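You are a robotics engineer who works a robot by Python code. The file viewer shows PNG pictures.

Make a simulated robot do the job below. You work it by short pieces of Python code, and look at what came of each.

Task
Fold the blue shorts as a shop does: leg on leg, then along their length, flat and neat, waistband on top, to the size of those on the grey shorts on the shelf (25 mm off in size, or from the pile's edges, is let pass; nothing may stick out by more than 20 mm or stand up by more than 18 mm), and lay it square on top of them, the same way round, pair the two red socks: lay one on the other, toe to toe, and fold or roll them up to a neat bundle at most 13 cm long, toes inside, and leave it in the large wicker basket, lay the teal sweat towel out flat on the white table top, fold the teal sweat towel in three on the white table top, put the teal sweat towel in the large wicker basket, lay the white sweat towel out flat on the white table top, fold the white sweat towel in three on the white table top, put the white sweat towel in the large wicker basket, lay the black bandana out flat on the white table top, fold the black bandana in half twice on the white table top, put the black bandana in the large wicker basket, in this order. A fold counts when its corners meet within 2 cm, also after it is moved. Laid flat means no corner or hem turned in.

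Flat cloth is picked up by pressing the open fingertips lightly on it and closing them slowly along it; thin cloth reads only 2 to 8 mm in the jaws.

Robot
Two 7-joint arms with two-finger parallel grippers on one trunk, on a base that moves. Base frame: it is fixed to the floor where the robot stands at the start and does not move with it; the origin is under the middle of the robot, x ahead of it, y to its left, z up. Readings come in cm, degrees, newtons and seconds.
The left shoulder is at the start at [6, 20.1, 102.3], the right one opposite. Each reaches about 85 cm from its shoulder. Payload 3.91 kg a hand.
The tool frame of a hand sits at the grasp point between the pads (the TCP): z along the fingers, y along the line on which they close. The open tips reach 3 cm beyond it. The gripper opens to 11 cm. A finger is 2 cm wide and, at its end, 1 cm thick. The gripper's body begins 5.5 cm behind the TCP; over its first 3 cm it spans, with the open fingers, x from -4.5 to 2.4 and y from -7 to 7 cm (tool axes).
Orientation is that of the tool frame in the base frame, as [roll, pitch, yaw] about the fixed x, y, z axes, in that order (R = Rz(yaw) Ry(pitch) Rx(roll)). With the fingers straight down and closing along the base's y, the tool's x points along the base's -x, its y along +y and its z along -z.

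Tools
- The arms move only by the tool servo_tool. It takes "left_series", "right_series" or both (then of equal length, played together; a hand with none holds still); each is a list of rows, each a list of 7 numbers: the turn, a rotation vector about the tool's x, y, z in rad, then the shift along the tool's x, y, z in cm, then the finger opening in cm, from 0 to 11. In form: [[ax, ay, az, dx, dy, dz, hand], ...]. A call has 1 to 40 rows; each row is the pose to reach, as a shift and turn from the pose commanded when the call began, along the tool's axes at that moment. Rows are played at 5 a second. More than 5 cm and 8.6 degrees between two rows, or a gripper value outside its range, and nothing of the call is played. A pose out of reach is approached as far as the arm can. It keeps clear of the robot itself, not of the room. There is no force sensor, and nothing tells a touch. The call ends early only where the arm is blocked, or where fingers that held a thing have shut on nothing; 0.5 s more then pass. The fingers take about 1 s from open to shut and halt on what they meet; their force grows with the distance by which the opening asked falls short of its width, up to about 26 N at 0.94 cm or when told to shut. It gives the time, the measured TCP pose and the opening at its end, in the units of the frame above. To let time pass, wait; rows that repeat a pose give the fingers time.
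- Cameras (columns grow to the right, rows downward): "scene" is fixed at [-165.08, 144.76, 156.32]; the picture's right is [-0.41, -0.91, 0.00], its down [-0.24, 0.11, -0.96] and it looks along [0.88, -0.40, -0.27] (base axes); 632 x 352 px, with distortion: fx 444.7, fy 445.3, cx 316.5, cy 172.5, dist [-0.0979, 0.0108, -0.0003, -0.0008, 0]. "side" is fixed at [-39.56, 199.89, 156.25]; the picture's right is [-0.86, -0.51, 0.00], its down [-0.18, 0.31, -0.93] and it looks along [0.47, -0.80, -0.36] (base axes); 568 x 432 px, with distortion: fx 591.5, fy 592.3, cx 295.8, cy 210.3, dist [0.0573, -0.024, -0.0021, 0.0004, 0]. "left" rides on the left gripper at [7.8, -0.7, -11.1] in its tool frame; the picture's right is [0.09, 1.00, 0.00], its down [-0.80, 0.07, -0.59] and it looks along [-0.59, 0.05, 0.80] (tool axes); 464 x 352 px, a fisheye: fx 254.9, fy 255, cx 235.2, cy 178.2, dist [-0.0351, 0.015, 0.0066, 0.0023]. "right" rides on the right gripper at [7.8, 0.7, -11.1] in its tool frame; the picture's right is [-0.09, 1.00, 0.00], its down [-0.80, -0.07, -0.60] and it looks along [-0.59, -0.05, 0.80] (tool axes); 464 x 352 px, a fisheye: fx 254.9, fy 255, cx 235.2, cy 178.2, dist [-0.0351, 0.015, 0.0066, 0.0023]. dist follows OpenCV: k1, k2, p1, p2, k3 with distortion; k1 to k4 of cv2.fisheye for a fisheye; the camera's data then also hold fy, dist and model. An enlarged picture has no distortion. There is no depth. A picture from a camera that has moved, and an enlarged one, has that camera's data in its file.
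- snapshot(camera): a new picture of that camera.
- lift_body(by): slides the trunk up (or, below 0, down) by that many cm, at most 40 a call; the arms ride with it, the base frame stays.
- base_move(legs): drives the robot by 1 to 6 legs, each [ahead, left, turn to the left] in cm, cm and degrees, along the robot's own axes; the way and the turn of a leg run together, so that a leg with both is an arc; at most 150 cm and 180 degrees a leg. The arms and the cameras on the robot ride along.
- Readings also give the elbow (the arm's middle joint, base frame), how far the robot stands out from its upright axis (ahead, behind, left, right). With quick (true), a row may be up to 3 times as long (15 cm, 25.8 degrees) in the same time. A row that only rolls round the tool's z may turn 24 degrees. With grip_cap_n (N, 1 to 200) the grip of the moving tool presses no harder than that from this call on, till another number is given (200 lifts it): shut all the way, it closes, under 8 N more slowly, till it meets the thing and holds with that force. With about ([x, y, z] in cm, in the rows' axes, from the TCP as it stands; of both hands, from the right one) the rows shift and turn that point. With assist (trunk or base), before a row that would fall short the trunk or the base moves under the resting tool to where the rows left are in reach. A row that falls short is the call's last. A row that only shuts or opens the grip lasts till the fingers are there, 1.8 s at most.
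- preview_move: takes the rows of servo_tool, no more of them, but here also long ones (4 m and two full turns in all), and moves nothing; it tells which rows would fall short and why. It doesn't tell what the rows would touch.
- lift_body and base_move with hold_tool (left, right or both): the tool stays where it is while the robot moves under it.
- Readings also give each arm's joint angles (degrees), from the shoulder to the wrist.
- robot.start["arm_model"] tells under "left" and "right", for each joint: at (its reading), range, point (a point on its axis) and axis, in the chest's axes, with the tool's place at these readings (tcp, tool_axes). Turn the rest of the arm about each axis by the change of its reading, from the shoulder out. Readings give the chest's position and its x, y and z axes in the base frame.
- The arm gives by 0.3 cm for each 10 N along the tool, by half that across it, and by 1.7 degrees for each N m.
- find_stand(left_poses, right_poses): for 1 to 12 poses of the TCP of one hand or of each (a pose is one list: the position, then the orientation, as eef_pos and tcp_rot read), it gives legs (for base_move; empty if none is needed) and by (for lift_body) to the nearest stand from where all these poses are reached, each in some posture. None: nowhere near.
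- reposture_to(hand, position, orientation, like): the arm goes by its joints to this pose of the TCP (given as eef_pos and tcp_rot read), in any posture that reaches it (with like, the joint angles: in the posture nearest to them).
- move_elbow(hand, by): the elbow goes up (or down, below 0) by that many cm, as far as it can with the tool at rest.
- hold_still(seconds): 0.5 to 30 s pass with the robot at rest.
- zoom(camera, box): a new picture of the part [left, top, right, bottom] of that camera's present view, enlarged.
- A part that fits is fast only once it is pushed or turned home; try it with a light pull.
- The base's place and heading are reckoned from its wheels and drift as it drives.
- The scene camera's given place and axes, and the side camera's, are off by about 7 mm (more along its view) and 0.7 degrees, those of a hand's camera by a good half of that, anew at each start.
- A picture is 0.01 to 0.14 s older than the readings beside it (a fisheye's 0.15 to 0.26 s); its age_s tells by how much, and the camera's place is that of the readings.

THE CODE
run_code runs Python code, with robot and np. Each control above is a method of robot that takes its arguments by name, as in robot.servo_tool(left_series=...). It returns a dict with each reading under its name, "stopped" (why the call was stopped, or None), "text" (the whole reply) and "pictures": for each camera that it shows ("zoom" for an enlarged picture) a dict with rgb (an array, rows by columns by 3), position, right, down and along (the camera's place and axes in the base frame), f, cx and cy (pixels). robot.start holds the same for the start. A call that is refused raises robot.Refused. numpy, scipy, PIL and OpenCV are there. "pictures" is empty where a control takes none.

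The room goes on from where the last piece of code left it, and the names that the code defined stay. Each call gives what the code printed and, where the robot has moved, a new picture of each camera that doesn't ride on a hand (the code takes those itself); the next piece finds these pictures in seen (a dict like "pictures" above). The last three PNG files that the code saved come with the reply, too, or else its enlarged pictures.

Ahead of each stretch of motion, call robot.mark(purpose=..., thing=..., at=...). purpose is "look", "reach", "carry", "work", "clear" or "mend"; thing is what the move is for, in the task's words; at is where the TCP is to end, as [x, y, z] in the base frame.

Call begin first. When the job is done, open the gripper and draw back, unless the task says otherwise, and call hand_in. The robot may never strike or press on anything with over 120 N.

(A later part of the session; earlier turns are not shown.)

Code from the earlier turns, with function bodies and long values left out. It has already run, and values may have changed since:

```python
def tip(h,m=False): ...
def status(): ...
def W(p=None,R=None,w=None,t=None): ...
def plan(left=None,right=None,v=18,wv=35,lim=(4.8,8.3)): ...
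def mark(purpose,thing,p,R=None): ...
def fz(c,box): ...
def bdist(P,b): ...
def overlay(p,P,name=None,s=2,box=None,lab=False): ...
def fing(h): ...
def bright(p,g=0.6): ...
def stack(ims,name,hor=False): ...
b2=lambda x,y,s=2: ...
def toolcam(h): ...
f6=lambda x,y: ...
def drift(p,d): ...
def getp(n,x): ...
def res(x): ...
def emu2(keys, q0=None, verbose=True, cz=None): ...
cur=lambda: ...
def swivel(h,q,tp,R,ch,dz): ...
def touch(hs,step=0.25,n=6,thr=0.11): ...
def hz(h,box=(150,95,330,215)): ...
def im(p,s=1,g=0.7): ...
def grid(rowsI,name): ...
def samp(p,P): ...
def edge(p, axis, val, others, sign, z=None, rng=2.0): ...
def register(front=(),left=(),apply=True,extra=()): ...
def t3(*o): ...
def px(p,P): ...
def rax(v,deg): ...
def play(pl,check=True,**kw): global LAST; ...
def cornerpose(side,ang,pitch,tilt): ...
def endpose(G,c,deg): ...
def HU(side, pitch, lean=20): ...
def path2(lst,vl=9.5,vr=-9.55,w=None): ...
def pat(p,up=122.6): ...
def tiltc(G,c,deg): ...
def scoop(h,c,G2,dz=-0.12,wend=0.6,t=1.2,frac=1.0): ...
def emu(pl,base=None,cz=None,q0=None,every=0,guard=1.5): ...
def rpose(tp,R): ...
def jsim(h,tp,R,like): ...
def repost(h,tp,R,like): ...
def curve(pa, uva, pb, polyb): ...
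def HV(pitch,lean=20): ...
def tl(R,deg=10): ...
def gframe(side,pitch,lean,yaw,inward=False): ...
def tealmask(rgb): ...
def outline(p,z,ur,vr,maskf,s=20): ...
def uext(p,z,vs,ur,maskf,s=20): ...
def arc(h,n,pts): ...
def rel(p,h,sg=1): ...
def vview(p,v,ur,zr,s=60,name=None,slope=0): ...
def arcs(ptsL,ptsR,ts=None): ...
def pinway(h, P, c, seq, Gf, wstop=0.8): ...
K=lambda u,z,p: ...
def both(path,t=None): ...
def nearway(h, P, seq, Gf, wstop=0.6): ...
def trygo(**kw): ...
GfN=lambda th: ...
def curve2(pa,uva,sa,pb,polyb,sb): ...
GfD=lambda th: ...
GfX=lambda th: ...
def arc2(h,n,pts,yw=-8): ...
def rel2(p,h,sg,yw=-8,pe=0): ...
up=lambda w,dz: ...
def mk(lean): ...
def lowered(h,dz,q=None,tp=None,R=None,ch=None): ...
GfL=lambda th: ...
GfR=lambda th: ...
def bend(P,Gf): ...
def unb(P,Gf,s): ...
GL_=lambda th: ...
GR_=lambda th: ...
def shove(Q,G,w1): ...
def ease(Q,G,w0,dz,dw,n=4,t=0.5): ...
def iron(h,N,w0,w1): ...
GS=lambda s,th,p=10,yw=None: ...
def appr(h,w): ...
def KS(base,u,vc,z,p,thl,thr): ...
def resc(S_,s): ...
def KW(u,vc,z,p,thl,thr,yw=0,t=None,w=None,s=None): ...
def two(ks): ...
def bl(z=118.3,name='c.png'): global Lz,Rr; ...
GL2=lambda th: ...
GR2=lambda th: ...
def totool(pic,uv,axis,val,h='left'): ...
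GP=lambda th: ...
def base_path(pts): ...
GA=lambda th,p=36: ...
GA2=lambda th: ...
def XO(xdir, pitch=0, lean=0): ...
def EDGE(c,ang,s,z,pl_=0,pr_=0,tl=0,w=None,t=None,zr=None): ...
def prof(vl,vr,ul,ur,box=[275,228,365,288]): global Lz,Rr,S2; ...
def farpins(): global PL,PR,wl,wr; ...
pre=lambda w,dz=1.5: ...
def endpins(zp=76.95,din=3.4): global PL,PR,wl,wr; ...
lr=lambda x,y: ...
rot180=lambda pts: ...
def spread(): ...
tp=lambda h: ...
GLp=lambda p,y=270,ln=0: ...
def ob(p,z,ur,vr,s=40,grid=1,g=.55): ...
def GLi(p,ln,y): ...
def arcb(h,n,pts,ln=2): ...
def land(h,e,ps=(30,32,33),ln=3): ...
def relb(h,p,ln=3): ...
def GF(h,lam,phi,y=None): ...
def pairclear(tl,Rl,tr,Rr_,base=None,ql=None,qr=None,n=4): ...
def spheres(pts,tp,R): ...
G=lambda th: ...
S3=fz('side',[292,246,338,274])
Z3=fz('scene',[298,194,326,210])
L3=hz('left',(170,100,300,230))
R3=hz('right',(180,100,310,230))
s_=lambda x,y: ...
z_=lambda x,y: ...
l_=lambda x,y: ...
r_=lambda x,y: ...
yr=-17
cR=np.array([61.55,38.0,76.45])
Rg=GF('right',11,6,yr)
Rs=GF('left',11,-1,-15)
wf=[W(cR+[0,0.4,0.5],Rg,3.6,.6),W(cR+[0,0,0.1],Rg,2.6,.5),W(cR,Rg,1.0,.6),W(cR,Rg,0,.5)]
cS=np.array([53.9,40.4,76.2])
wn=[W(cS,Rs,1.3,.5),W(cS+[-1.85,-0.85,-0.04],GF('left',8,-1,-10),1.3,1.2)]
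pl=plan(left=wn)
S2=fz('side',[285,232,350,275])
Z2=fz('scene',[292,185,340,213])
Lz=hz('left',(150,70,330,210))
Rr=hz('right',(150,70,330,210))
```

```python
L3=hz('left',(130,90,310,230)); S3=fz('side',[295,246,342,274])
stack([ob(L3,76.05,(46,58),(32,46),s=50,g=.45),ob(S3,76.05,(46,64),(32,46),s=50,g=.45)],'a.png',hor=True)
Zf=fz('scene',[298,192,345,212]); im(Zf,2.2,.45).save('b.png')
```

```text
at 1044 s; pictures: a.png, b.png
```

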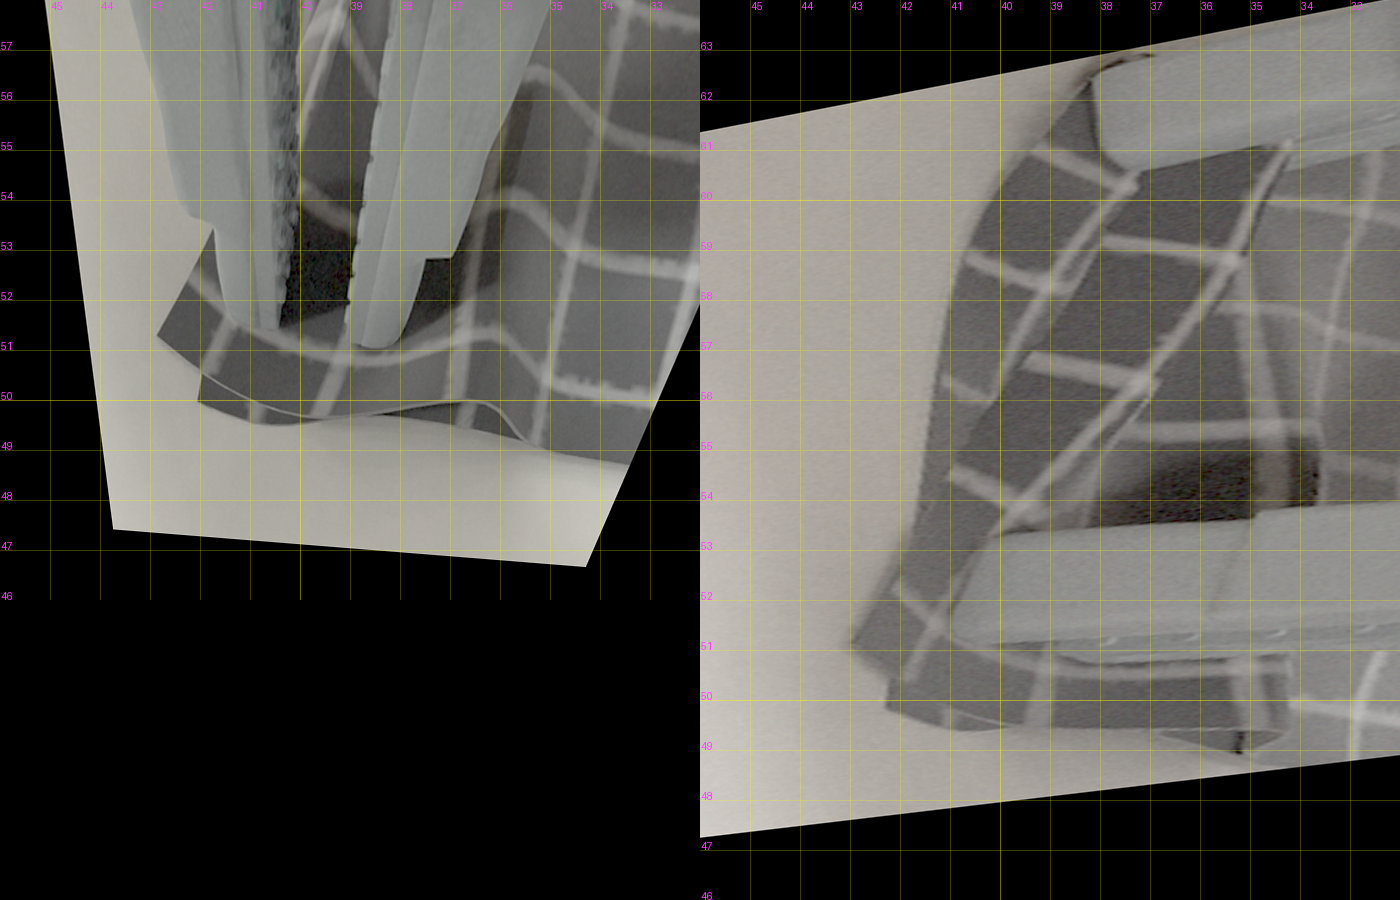

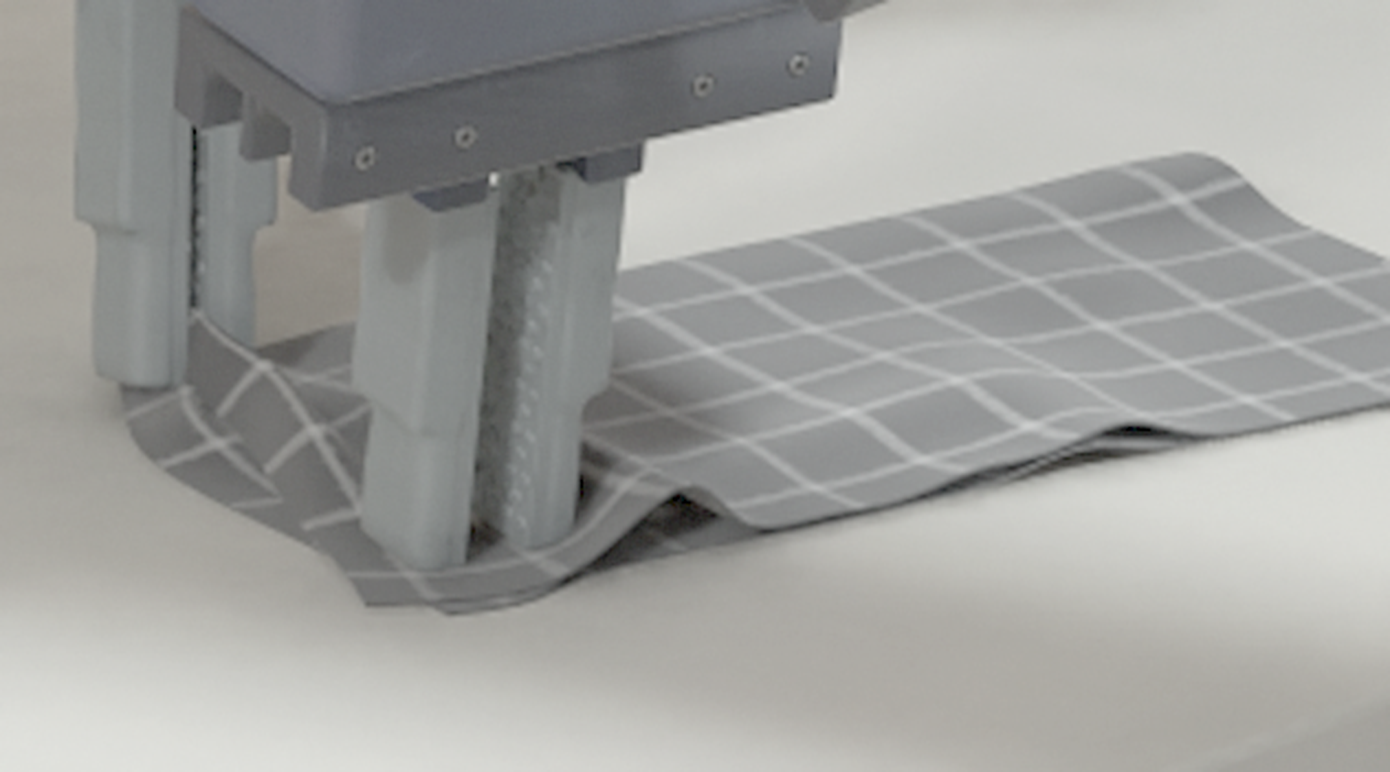

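```python
p1=tip('left'); c1=np.array([50.9,40.05,75.9]); Rn=GF('left',2.5,0,-11)
wn=[W(p1+[-0.15,0.05,0.8],None,1.4,.4),W(c1+[0.1,0,1.0],Rn,2.9,.7),W(c1,Rn,2.9,.7)]
pl=plan(left=wn); emu(pl,guard=0.8)
mark('reach','black bandana',c1,Rn)
try: play(pl)
except RuntimeError as e: print(e)
status()
S2=fz('side',[295,240,350,278]); Z2=fz('scene',[296,190,336,213])
Lz=hz('left',(170,90,310,200))
stack([im(S2,1.4,.45),im(Z2,1.4,.45)],'a.png',hor=True); stack([im(Lz,1.6,.45),ob(Lz,76.05,(46,58),(34,46),s=50,g=.45)],'b.png',hor=True)
```

```text
left rows 11 q [ 21.  46.  27. 111. -65.  44.  43.] elbow [ 36.  58. 121.] wrist [50. 40. 99.] err 0.03 {'table': 7.7}
arm-arm 3.1
t 1047.0 base [ 7.1  21.26] -0.5 chest z 102.42
  left tip [50.95 40.02 76.16] dev [ 0.05 -0.03  0.26] 0.44 w 2.62 elbow [ 35.91  57.79 121.6 ] q [21.0, 45.8, 27.2, 111.6, -64.7, 43.2, 42.4]
  right tip [61.5  38.05 76.48] dev [-0.05  0.05  0.03] 0.1 w 0.23 elbow [ 45.3   10.71 105.3 ] q [-17.1, 91.0, 46.4, 37.5, -54.8, 78.3, -115.7]
at 1047 s; pictures: scene, side, a.png, b.png
```

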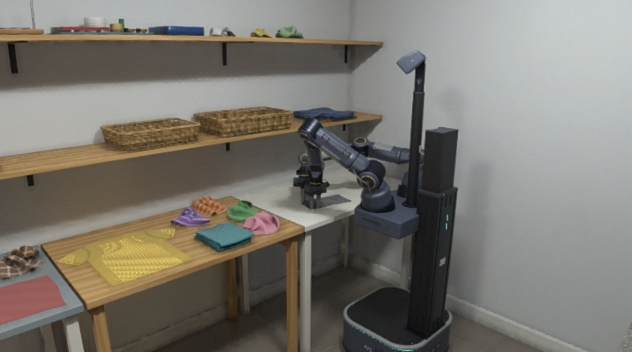

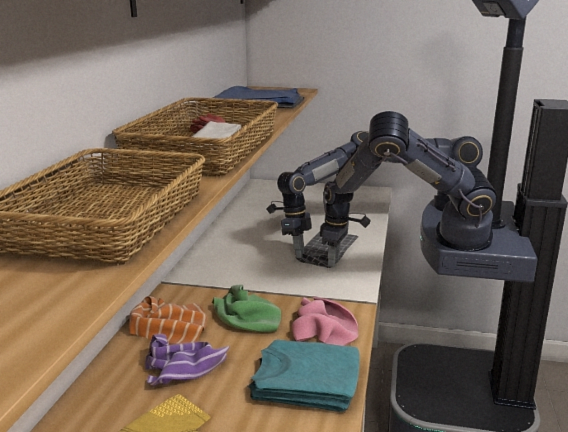

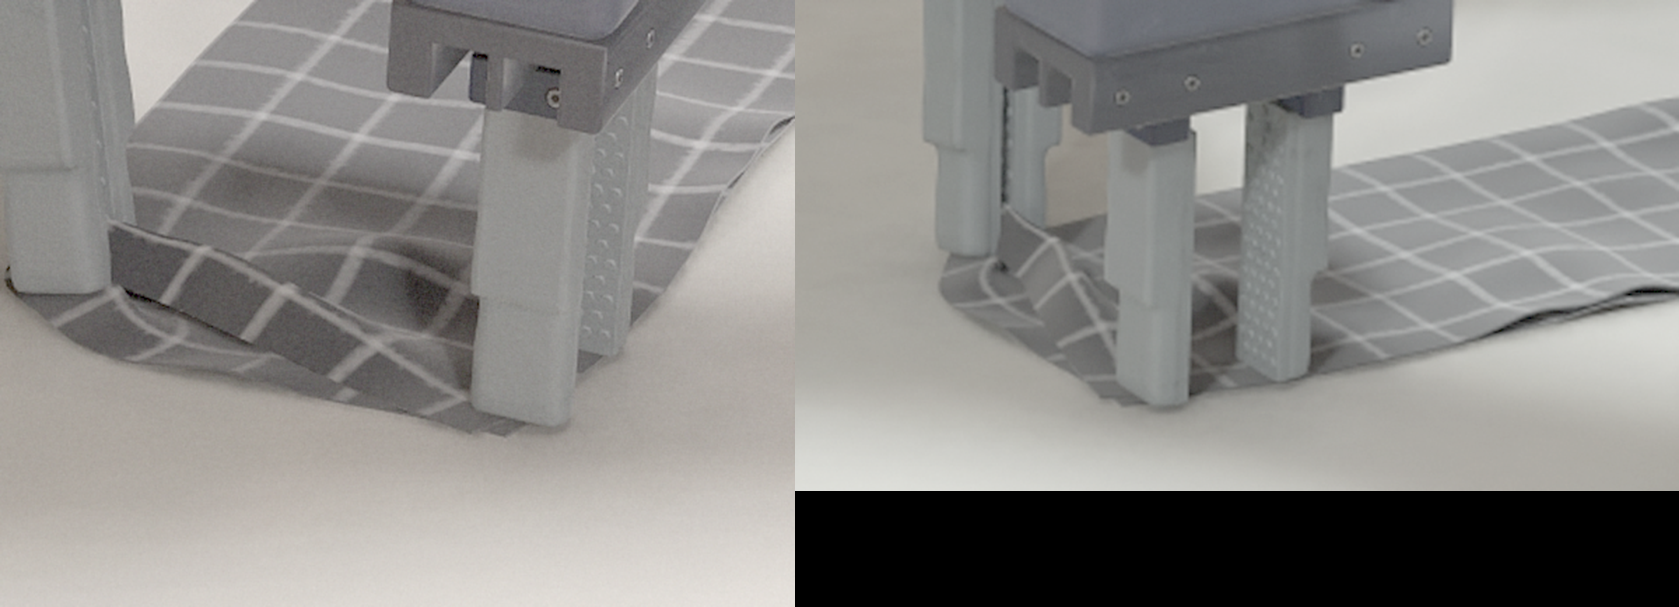

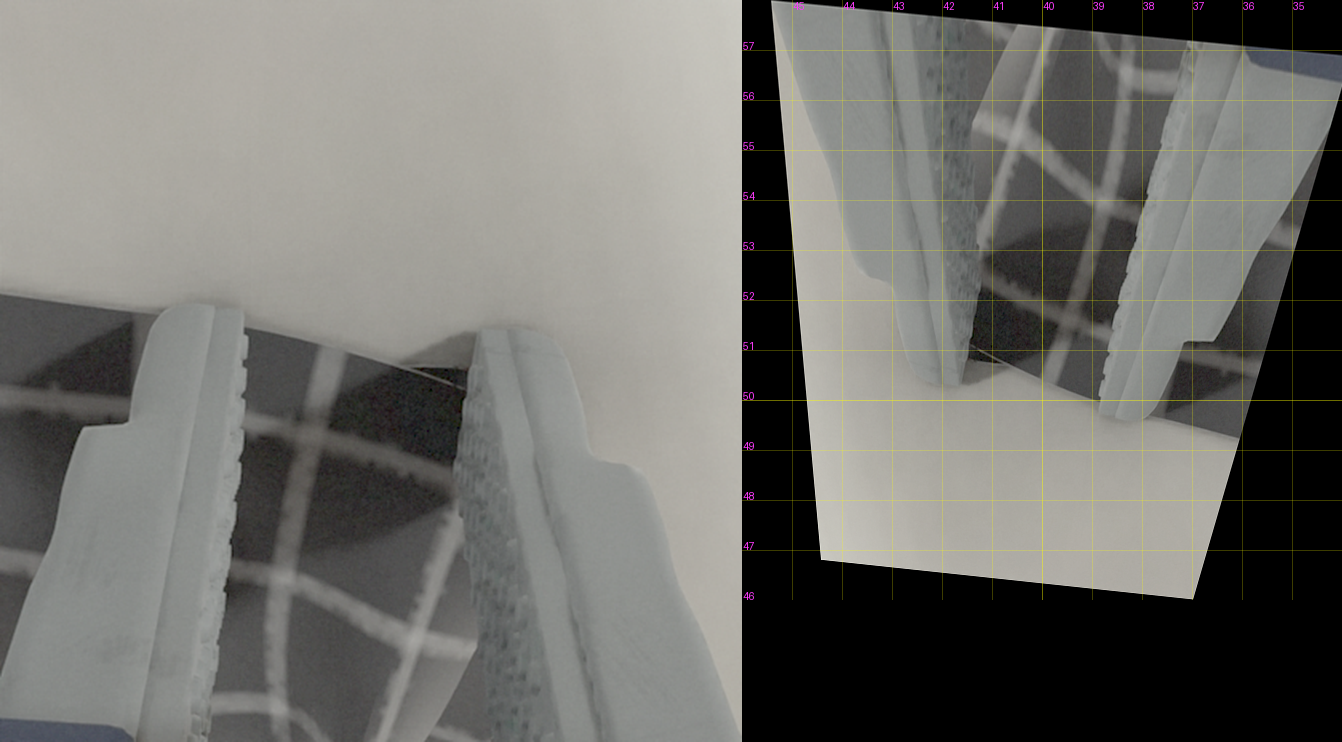

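```python
S3=fz('side',[316,256,338,272]); Z3=fz('scene',[306,200,322,210])
stack([im(S3,1.4,.42),im(Z3,1.4,.42)],'a.png',hor=True)
ob(S2,76.0,(46,64),(34,46),s=50,g=.45).save('b.png')
```

```text
at 1047 s; pictures: a.png, b.png
```

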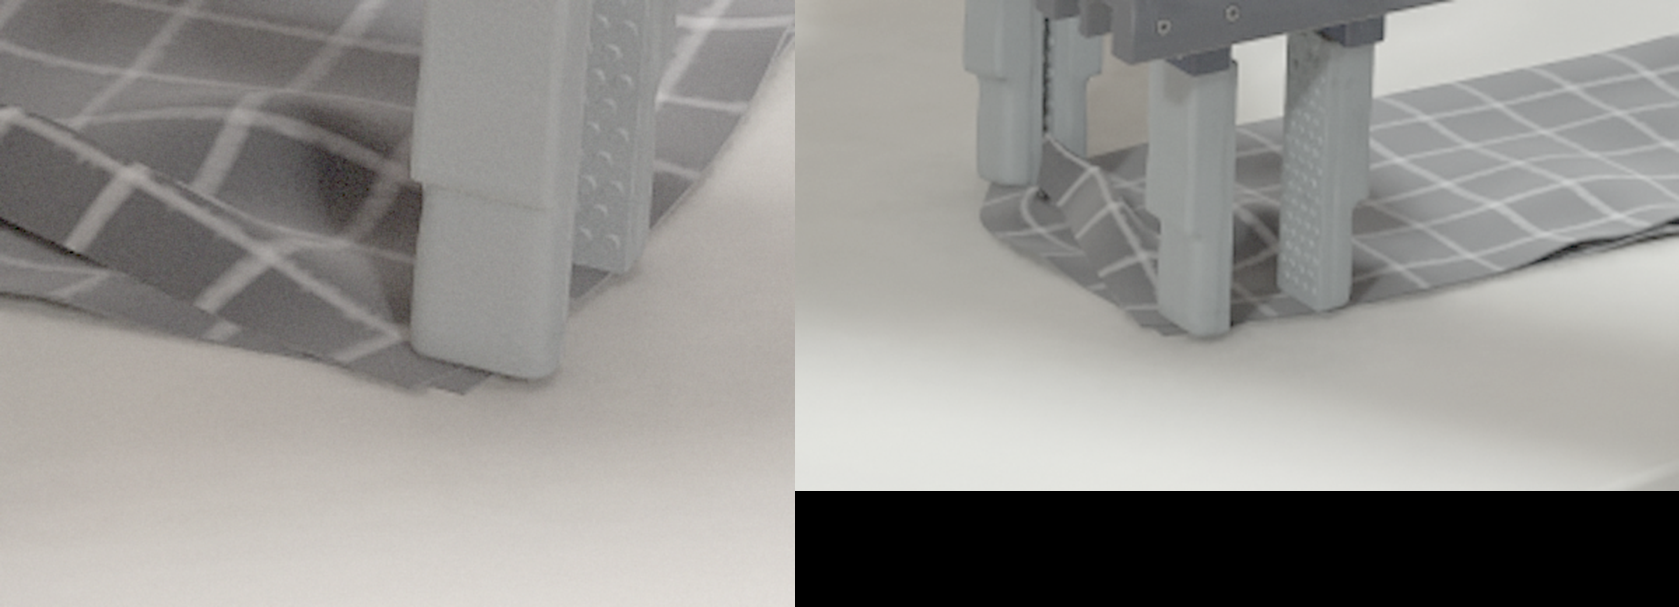

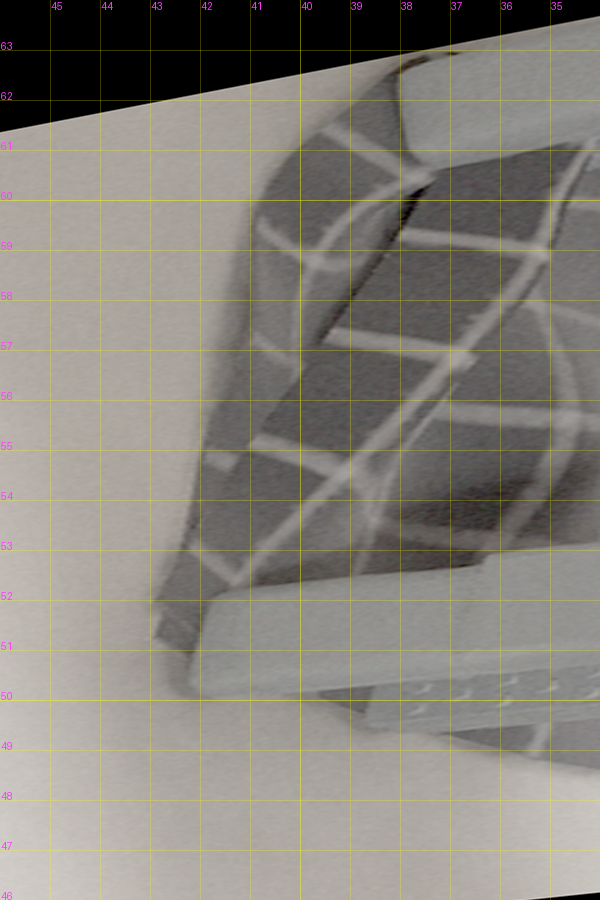

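```python
p1=tip('left'); c1=np.array([52.1,40.5,75.9]); Rn=GF('left',3,0,-19)
wn=[W(p1+[0.2,0.1,0.9],None,2.9,.4),W(c1+[-0.1,0,0.95],Rn,2.9,.5),W(c1,Rn,2.9,.6),W(c1,Rn,2.9,.2),W(c1,Rn,1.9,.6),W(c1,Rn,0.9,.6),W(c1+[0,0,0.1],Rn,0,.6)]
pl=plan(left=wn); emu(pl,guard=0.5)
mark('reach','black bandana',c1,Rn)
try: play(pl)
except RuntimeError as e: print(e)
status()
S2=fz('side',[295,240,350,278]); Z2=fz('scene',[296,190,336,213])
Lz=hz('left',(170,90,310,200)); L3=hz('left',(205,105,275,175))
stack([im(S2,1.4,.45),im(Z2,1.4,.45)],'a.png',hor=True); stack([im(Lz,1.6,.45),im(L3,1.6,.4)],'b.png',hor=True)
```

```text
left rows 20 q [ 23.  47.  29. 109. -65.  45.  33.] elbow [ 36.  58. 121.] wrist [51. 41. 99.] err 0.05 {'table': 7.7}
arm-arm 2.4
t 1053.8 base [ 7.1  21.26] -0.5 chest z 102.44
  left tip [52.16 40.47 76.2 ] dev [ 0.06 -0.03  0.2 ] 0.17 w 0.0 elbow [ 35.95  58.42 120.9 ] q [22.8, 46.9, 29.1, 109.2, -65.0, 45.0, 32.9]
  right tip [61.5  38.05 76.49] dev [-0.05  0.05  0.04] 0.1 w 0.23 elbow [ 45.3   10.71 105.3 ] q [-17.1, 91.0, 46.4, 37.5, -54.8, 78.3, -115.7]
at 1054 s; pictures: scene, side, a.png, b.png
```

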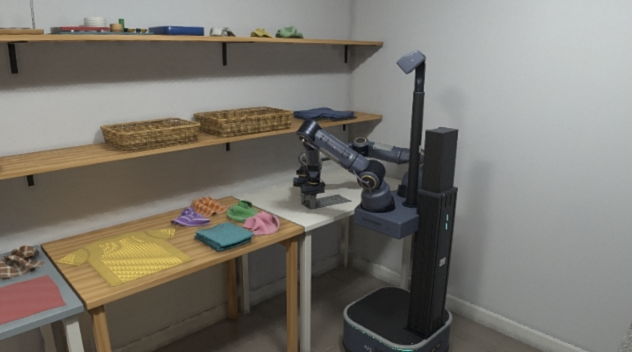

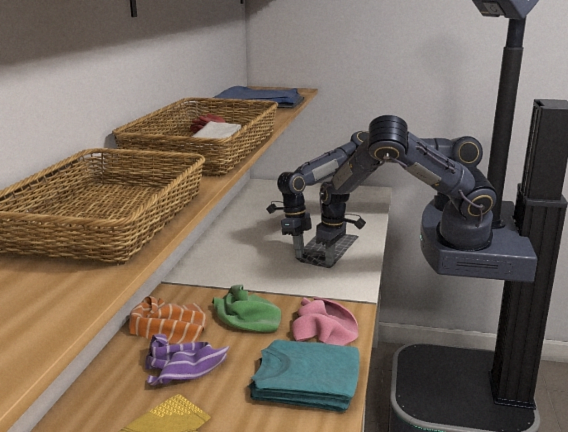

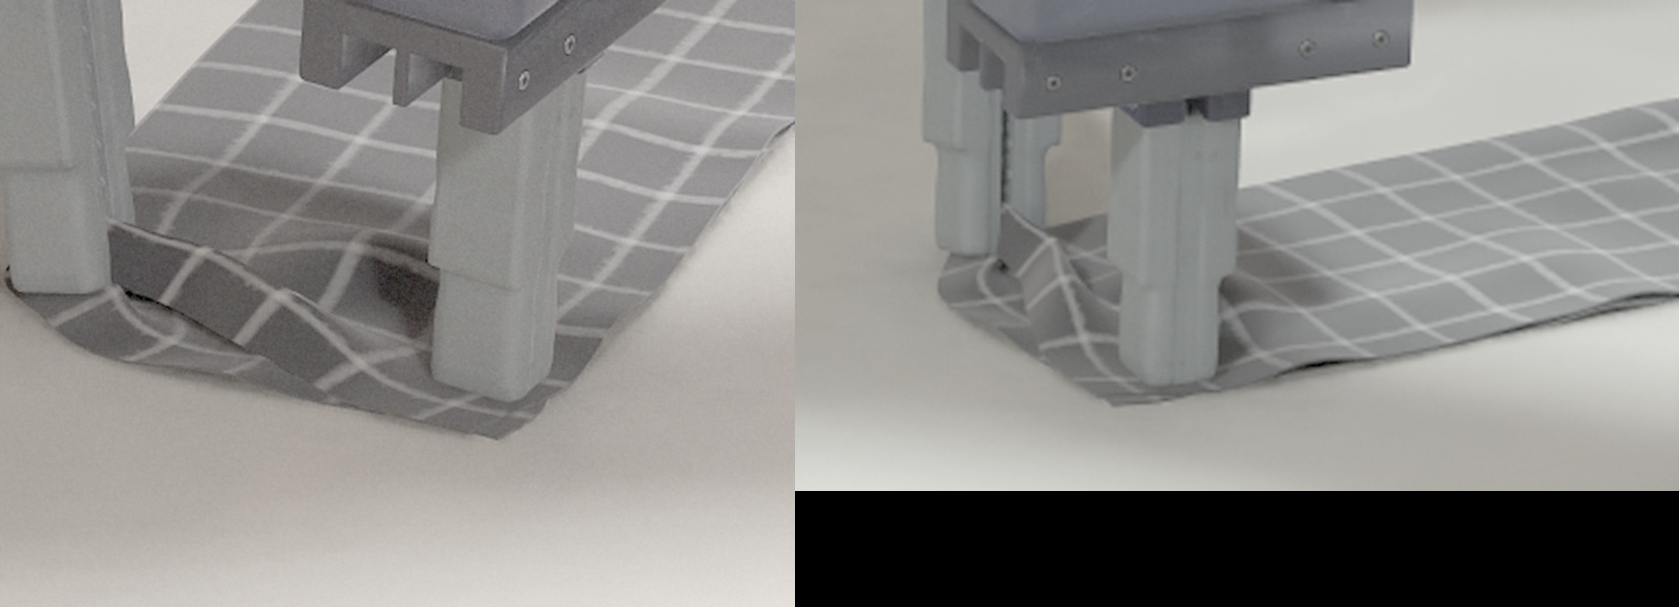

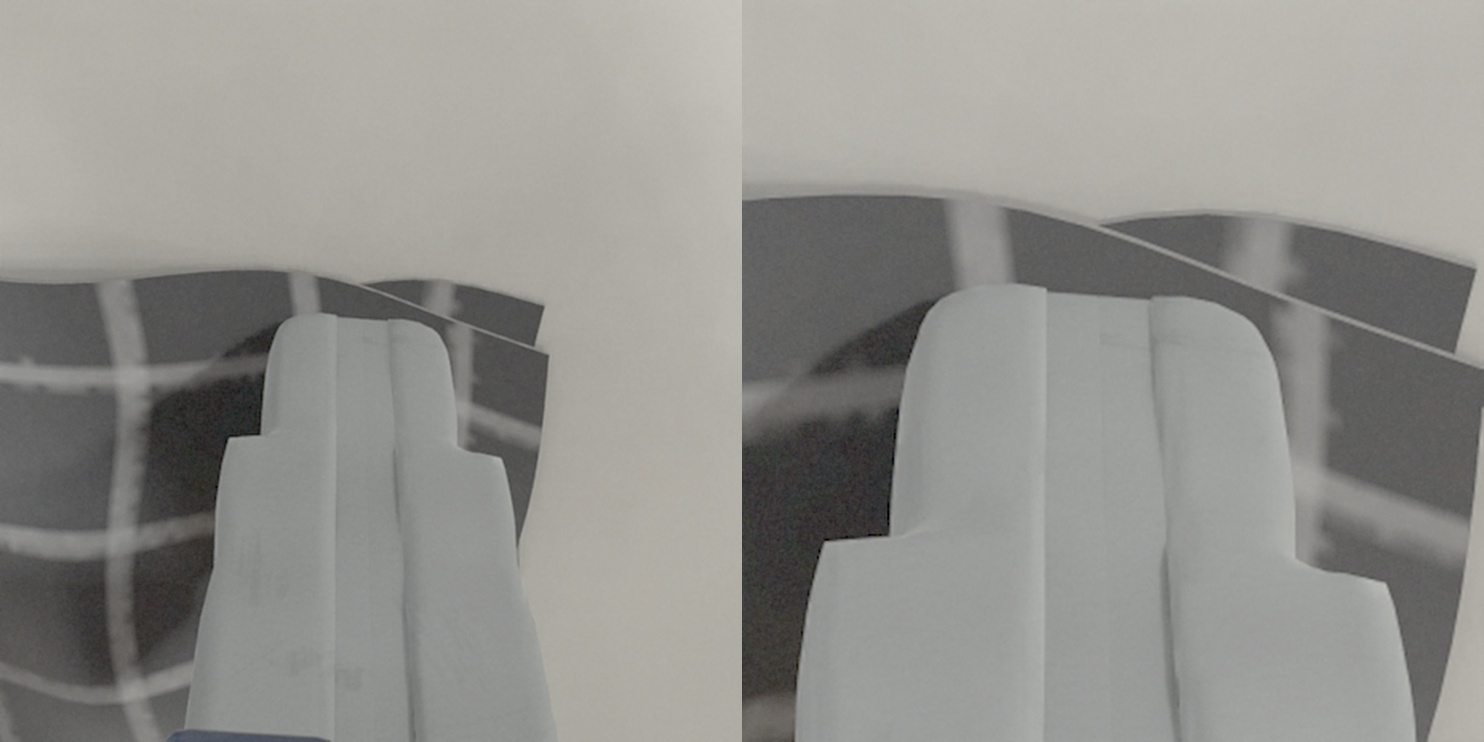

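```python
yl=-19; el=np.array([-np.sin(np.radians(yl)),np.cos(np.radians(yl)),0])
Pn=np.array([51.8,39.6,75.98]); LN=4
G=lambda th:GF('left',LN,th,yl)
p1=tip('left'); w1=pinway('left',Pn,el,[(-1,4.3,.6)],G)[0]
p0=tip('right')
wn=[W(p1+[0,0,0.9],None,0.8,.4),W(w1['p']+[0,0,1.0],w1['R'],4.3,.7),w1,W(t=.7),W(t=.9)]
wf=[W(t=.4),W(t=.7),W(t=.6),W(p0+[-0.5,-0.7,2.0],GF('right',11,12,-16),t=.7),W(p0+[-2.0,-2.9,4.6],GF('right',11,24,-14),t=.9)]
pl=plan(left=wn,right=wf); emu(pl,guard=0.5)
mark('mend','black bandana',w1['p'],w1['R'])
try: play(pl)
except RuntimeError as e: print(e)
status()
S2=fz('side',[292,232,350,276]); Z2=fz('scene',[296,187,336,212])
Lz=hz('left',(160,90,320,230)); Rr=hz('right',(130,80,300,240))
stack([im(S2,1.4,.45),im(Z2,1.4,.45)],'a.png',hor=True); stack([im(Lz,1.6,.42),im(Rr,1.6,.45)],'b.png',hor=True)
```

```text
left rows 19 q [ 26.  47.  30. 109. -64.  43.  30.] elbow [ 36.  60. 120.] wrist [51. 43. 99.] err 0.01 {'table': 7.8}
right rows 19 q [   1.   79.   53.   68.  -54.   60. -116.] elbow [ 46.  -1. 108.] wrist [ 62.  25. 102.] err 0.05 {'shelf': 6.5}
arm-arm 2.4
t 1058.2 base [ 7.11 21.26] -0.5 chest z 102.41
  left tip [52.55 41.6  76.17] dev [ 0.05 -0.03  0.23] 0.23 w 4.34 elbow [ 35.3   59.45 120.8 ] q [25.5, 46.3, 29.5, 108.8, -63.7, 43.6, 29.2]
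  right tip [59.47 35.04 81.02] dev [-0.08 -0.06 -0.03] 0.24 w 0.23 elbow [ 46.06  -1.83 108.1 ] q [1.5, 79.1, 53.8, 68.6, -55.6, 60.0, -115.0]
at 1058 s; pictures: scene, side, a.png, b.png
```

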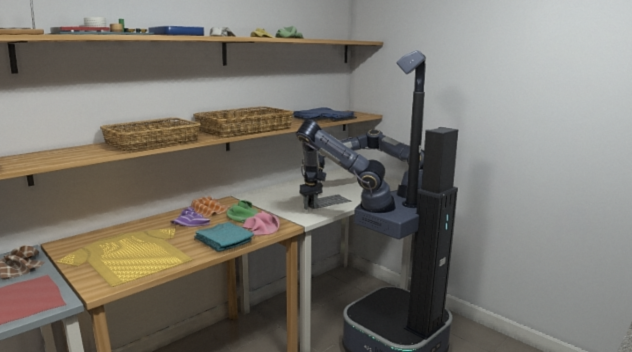

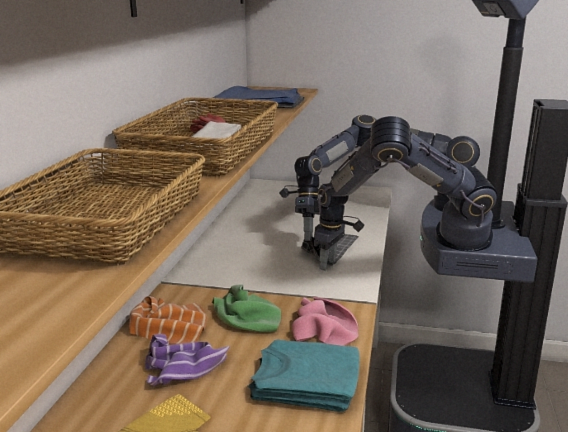

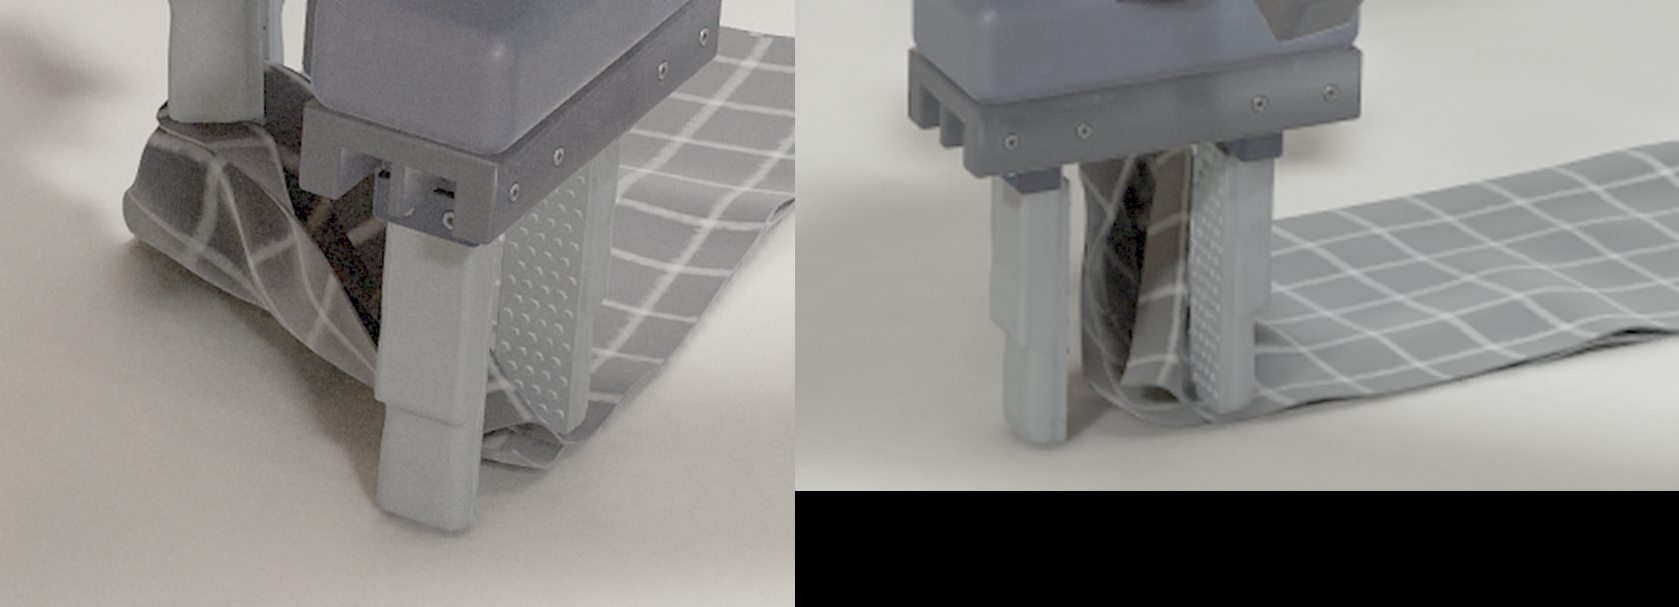

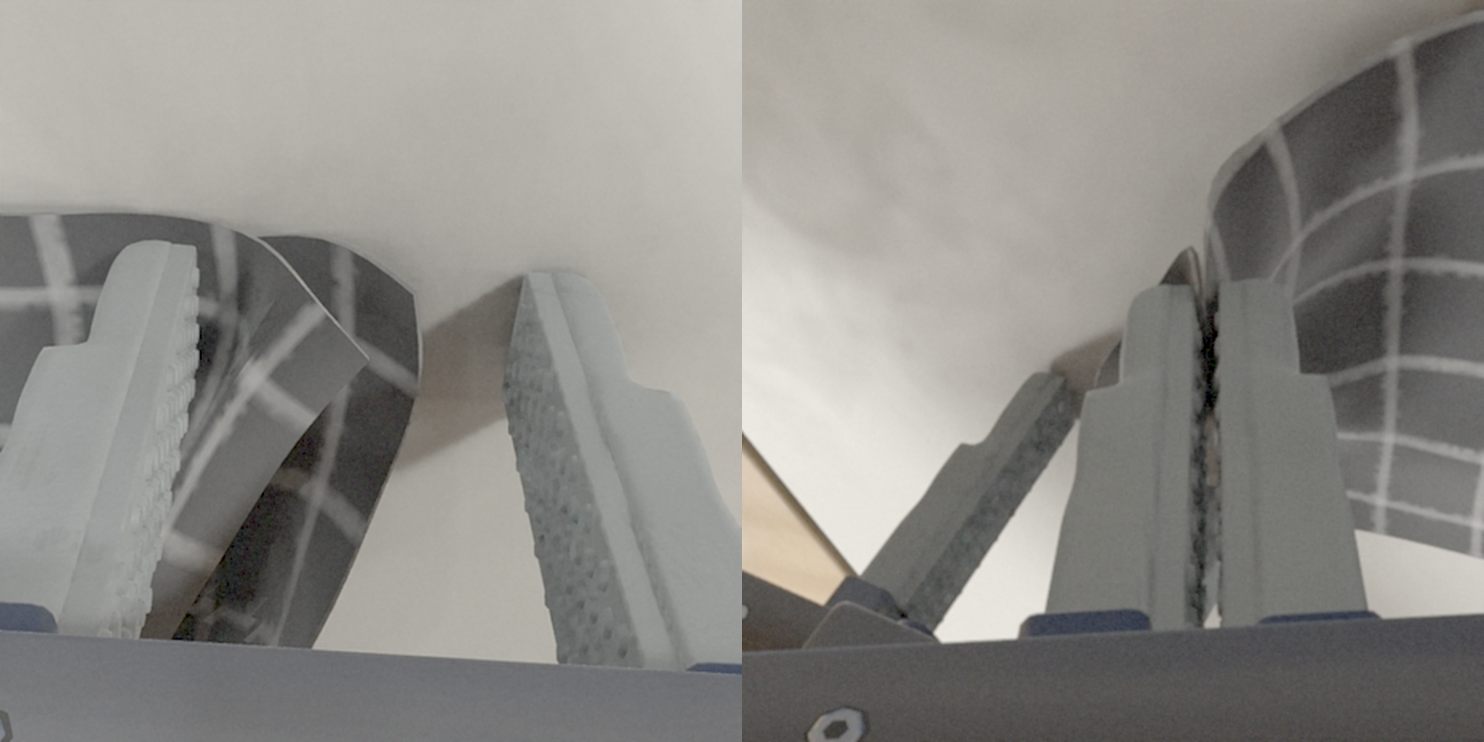

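```python
S3=fz('side',[312,250,336,268]); Z3=fz('scene',[305,198,321,208]); L3=hz('left',(190,120,270,200))
stack([im(S3,1.4,.4),im(Z3,1.4,.4)],'a.png',hor=True); im(L3,1.6,.4).save('b.png')
```

```text
at 1058 s; pictures: a.png, b.png
```

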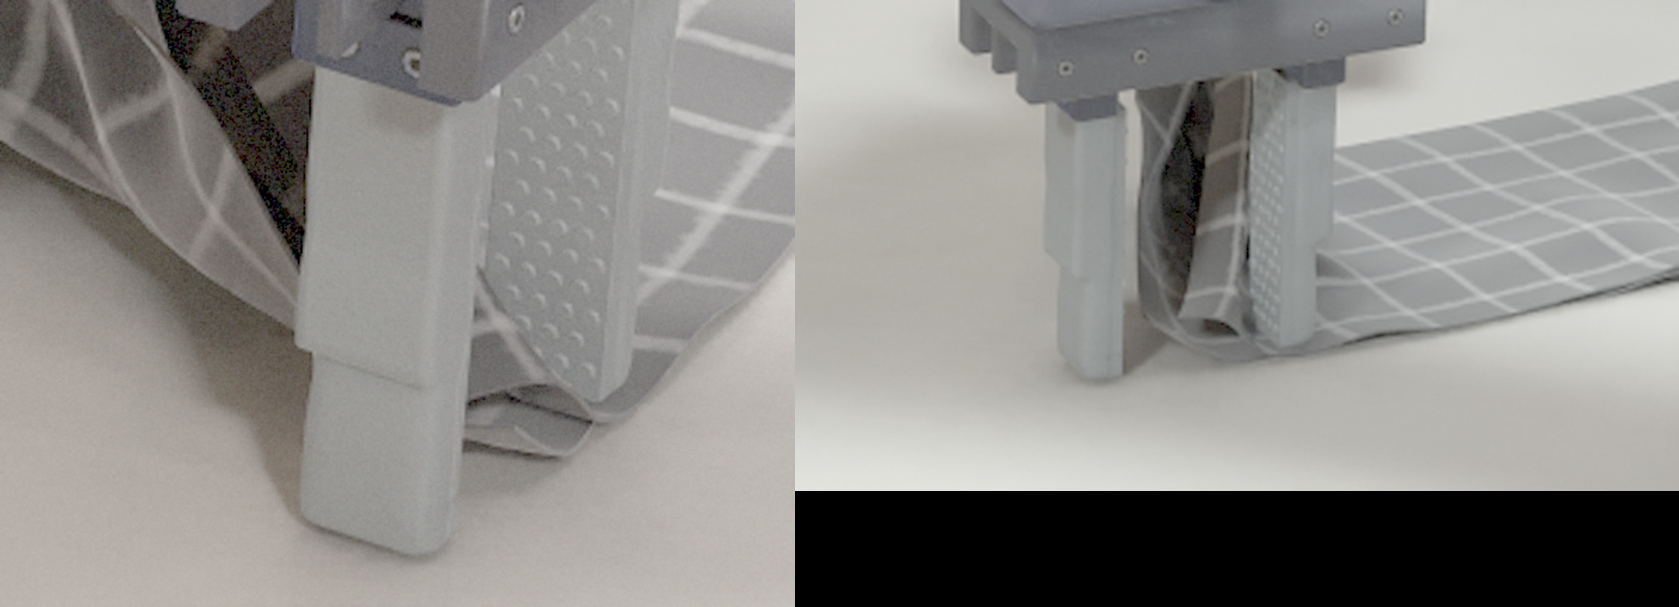

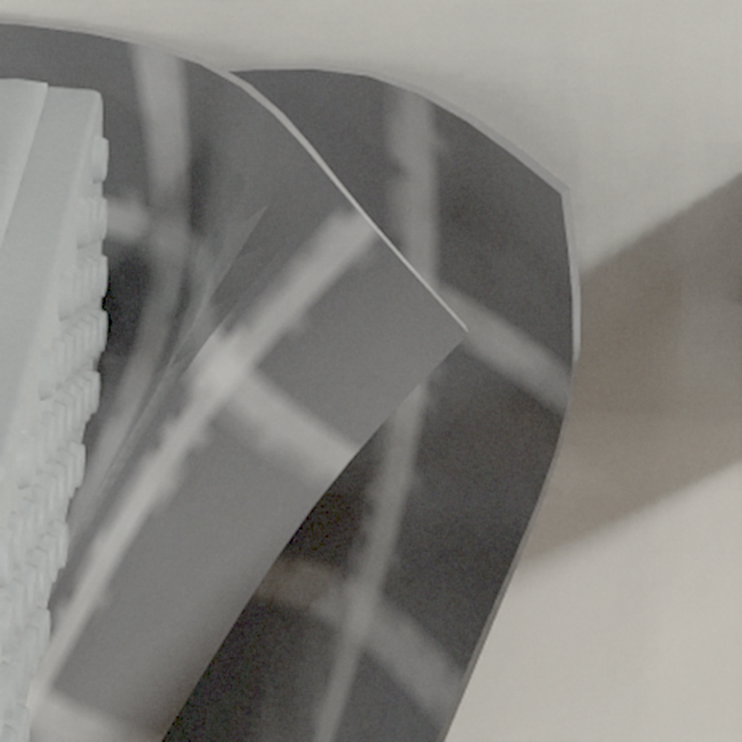

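```python
s_=lambda x,y:(S3,b2(x,y,1.4)); z_=lambda x,y:(Z3,b2(x-795,y,1.4)); l_=lambda x,y:(L3,b2(x,y,1.6))
def loc(r):
    X,e=r; d=X-Pn; return 'along %.2f out %.2f z %.2f'%(d@np.array([el[1],-el[0],0]),d@el,X[2]),e
print('top corner',loc(t3(z_(1178,318),l_(468,330))))
print('top hem l1',loc(t3(z_(1222,320),l_(368,222),s_(543,386))))
print('top x11',loc(t3(z_(1232,290),l_(222,370),s_(497,320))))
print('top edge l1',loc(t3(z_(1187,283),l_(345,470))))
print('top hem l2',loc(t3(z_(1272,354),l_(158,50))))
print('bot corner',loc(t3(z_(1172,338),l_(568,190))),loc(t3(s_(510,393),l_(568,190))))
print('bot hem l1',loc(t3(z_(1208,356),l_(410,90))))
```

```text
top corner ('along 0.06 out 2.31 z 76.89', [0.12, 0.12])
top hem l1 ('along -1.01 out 1.58 z 77.12', [0.15, 0.25, 0.12])
top x11 ('along 0.05 out 0.77 z 77.47', [0.13, 0.16, 0.05])
top edge l1 ('along 0.89 out 1.63 z 77.45', [0.07, 0.07])
top hem l2 ('along -1.24 out 0.20 z 75.98', [0.08, 0.08])
bot corner ('along -0.92 out 2.89 z 76.73', [0.07, 0.07]) ('along -1.31 out 2.87 z 77.55', [0.05, 0.05])
bot hem l1 ('along -1.15 out 1.90 z 76.14', [0.01, 0.01])
at 1058 s; pictures: none, as the robot has not moved
```

```python
Pn[2]=76.0
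wn=pinway('left',Pn,el,[(-1,3.0,.6),(-1,2.1,.6),(-1,1.3,.6)],G)
p0=tip('right')
wf=[W(p0+[-0.2,-0.3,0.2],GF('right',11,28,-14),t=.6),W(p0+[-0.45,-0.6,0.3],GF('right',11,33,-14),t=.6),W(t=.6)]
pl=plan(left=wn,right=wf); emu(pl,guard=0.5)
mark('reach','black bandana',wn[-1]['p'],wn[-1]['R'])
try: play(pl)
except RuntimeError as e: print(e)
status()
S3=fz('side',[305,243,338,268]); Z3=fz('scene',[305,197,323,208]); L3=hz('left',(200,115,280,195))
stack([im(S3,1.4,.4),im(Z3,1.4,.4)],'a.png',hor=True); im(L3,1.6,.38).save('b.png')
```

```text
left rows 11 q [ 24.  47.  29. 110. -65.  43.  32.] elbow [ 36.  59. 121.] wrist [51. 41. 99.] err 0.04 {'table': 7.8}
right rows 11 q [   9.   79.   57.   75.  -56.   52. -118.] elbow [ 46.  -6. 107.] wrist [ 60.  21. 101.] err 0.02 {'shelf': 6.7}
arm-arm 4.4
t 1061.1 base [ 7.12 21.27] -0.5 chest z 102.5
  left tip [52.12 40.21 76.2 ] dev [ 0.11 -0.    0.21] 0.33 w 1.31 elbow [ 35.79  58.81 120.8 ] q [23.9, 46.8, 29.7, 109.9, -65.3, 43.6, 33.2]
  right tip [58.97 34.5  81.31] dev [-0.13  0.   -0.04] 0.28 w 0.23 elbow [ 45.68  -5.9  106.9 ] q [9.0, 78.9, 56.4, 76.5, -55.8, 51.0, -117.6]
at 1061 s; pictures: scene, side, a.png, b.png
```

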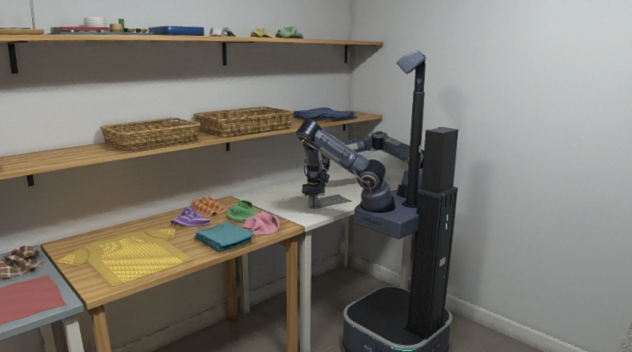

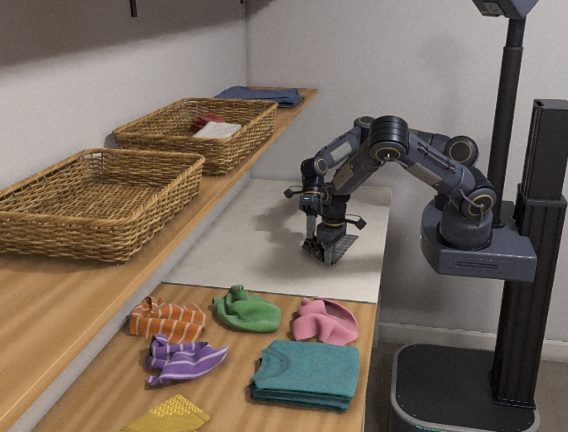

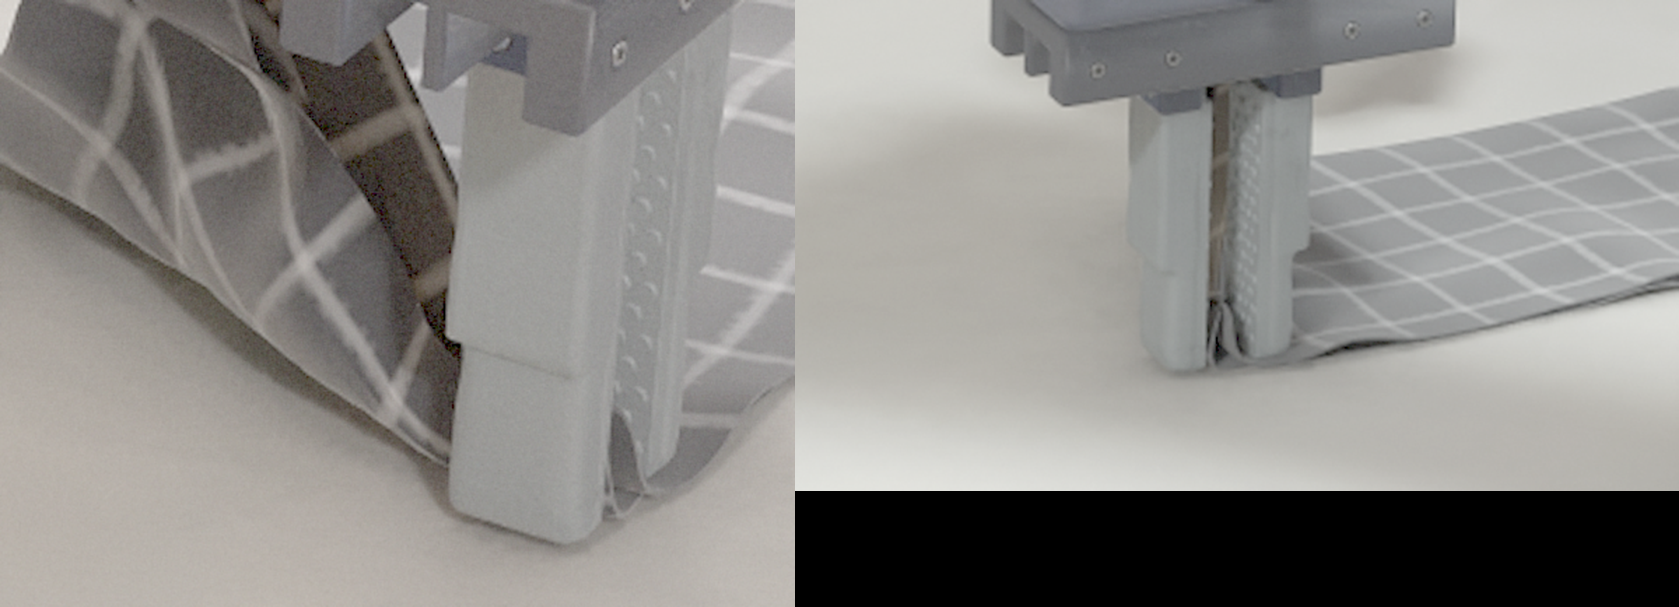

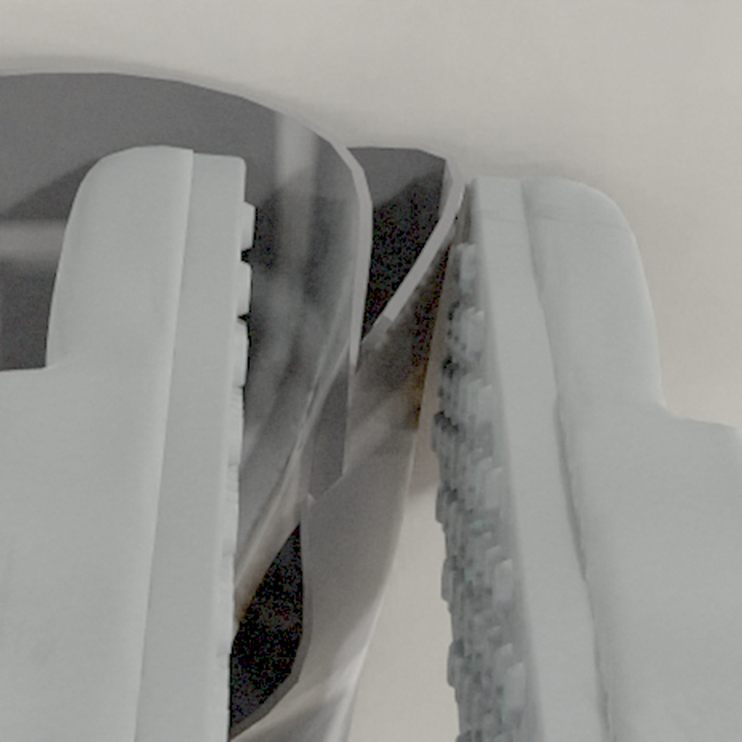

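```python
wn=pinway('left',Pn,el,[(-1,2.6,.6),(-1,4.2,.7),(-1,4.2,.6)],G)
pe=np.array([61.4,38.0,77.0])
wf=[W(t=.6),W(pe+[-0.9,-1.3,2.3],GF('right',11,16,-16),t=.7),W(pe,GF('right',11,7,-17),t=.7)]
pl=plan(left=wn,right=wf); emu(pl,guard=0.5)
mark('mend','black bandana',wn[-1]['p'],wn[-1]['R'])
try: play(pl)
except RuntimeError as e: print(e)
status()
S3=fz('side',[300,246,338,272]); Z3=fz('scene',[303,197,323,209]); L3=hz('left',(190,115,280,205))
stack([im(S3,1.4,.4),im(Z3,1.4,.4)],'a.png',hor=True); stack([im(L3,1.6,.4),ob(L3,76.05,(47,59),(36,46),s=60,g=.42)],'b.png',hor=True)
```

```text
left rows 12 q [ 26.  47.  30. 109. -65.  44.  30.] elbow [ 36.  60. 120.] wrist [51. 42. 99.] err 0.03 {'table': 7.8}
right rows 12 q [ -16.   90.   47.   39.  -55.   78. -115.] elbow [ 46.  10. 106.] wrist [ 65.  34. 100.] err 0.04 {'shelf': 6.8}
arm-arm 2.7
t 1063.9 base [ 7.12 21.27] -0.5 chest z 102.53
  left tip [52.53 41.51 76.17] dev [ 0.04 -0.07  0.21] 0.34 w 4.3 elbow [ 35.34  59.54 120.8 ] q [25.8, 46.5, 29.9, 109.1, -64.6, 43.3, 29.9]
  right tip [61.39 38.01 76.95] dev [-0.01  0.01 -0.05] 0.34 w 0.23 elbow [ 45.5    9.87 105.6 ] q [-15.8, 90.1, 47.6, 39.9, -55.5, 77.3, -115.2]
at 1064 s; pictures: scene, side, a.png, b.png
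```

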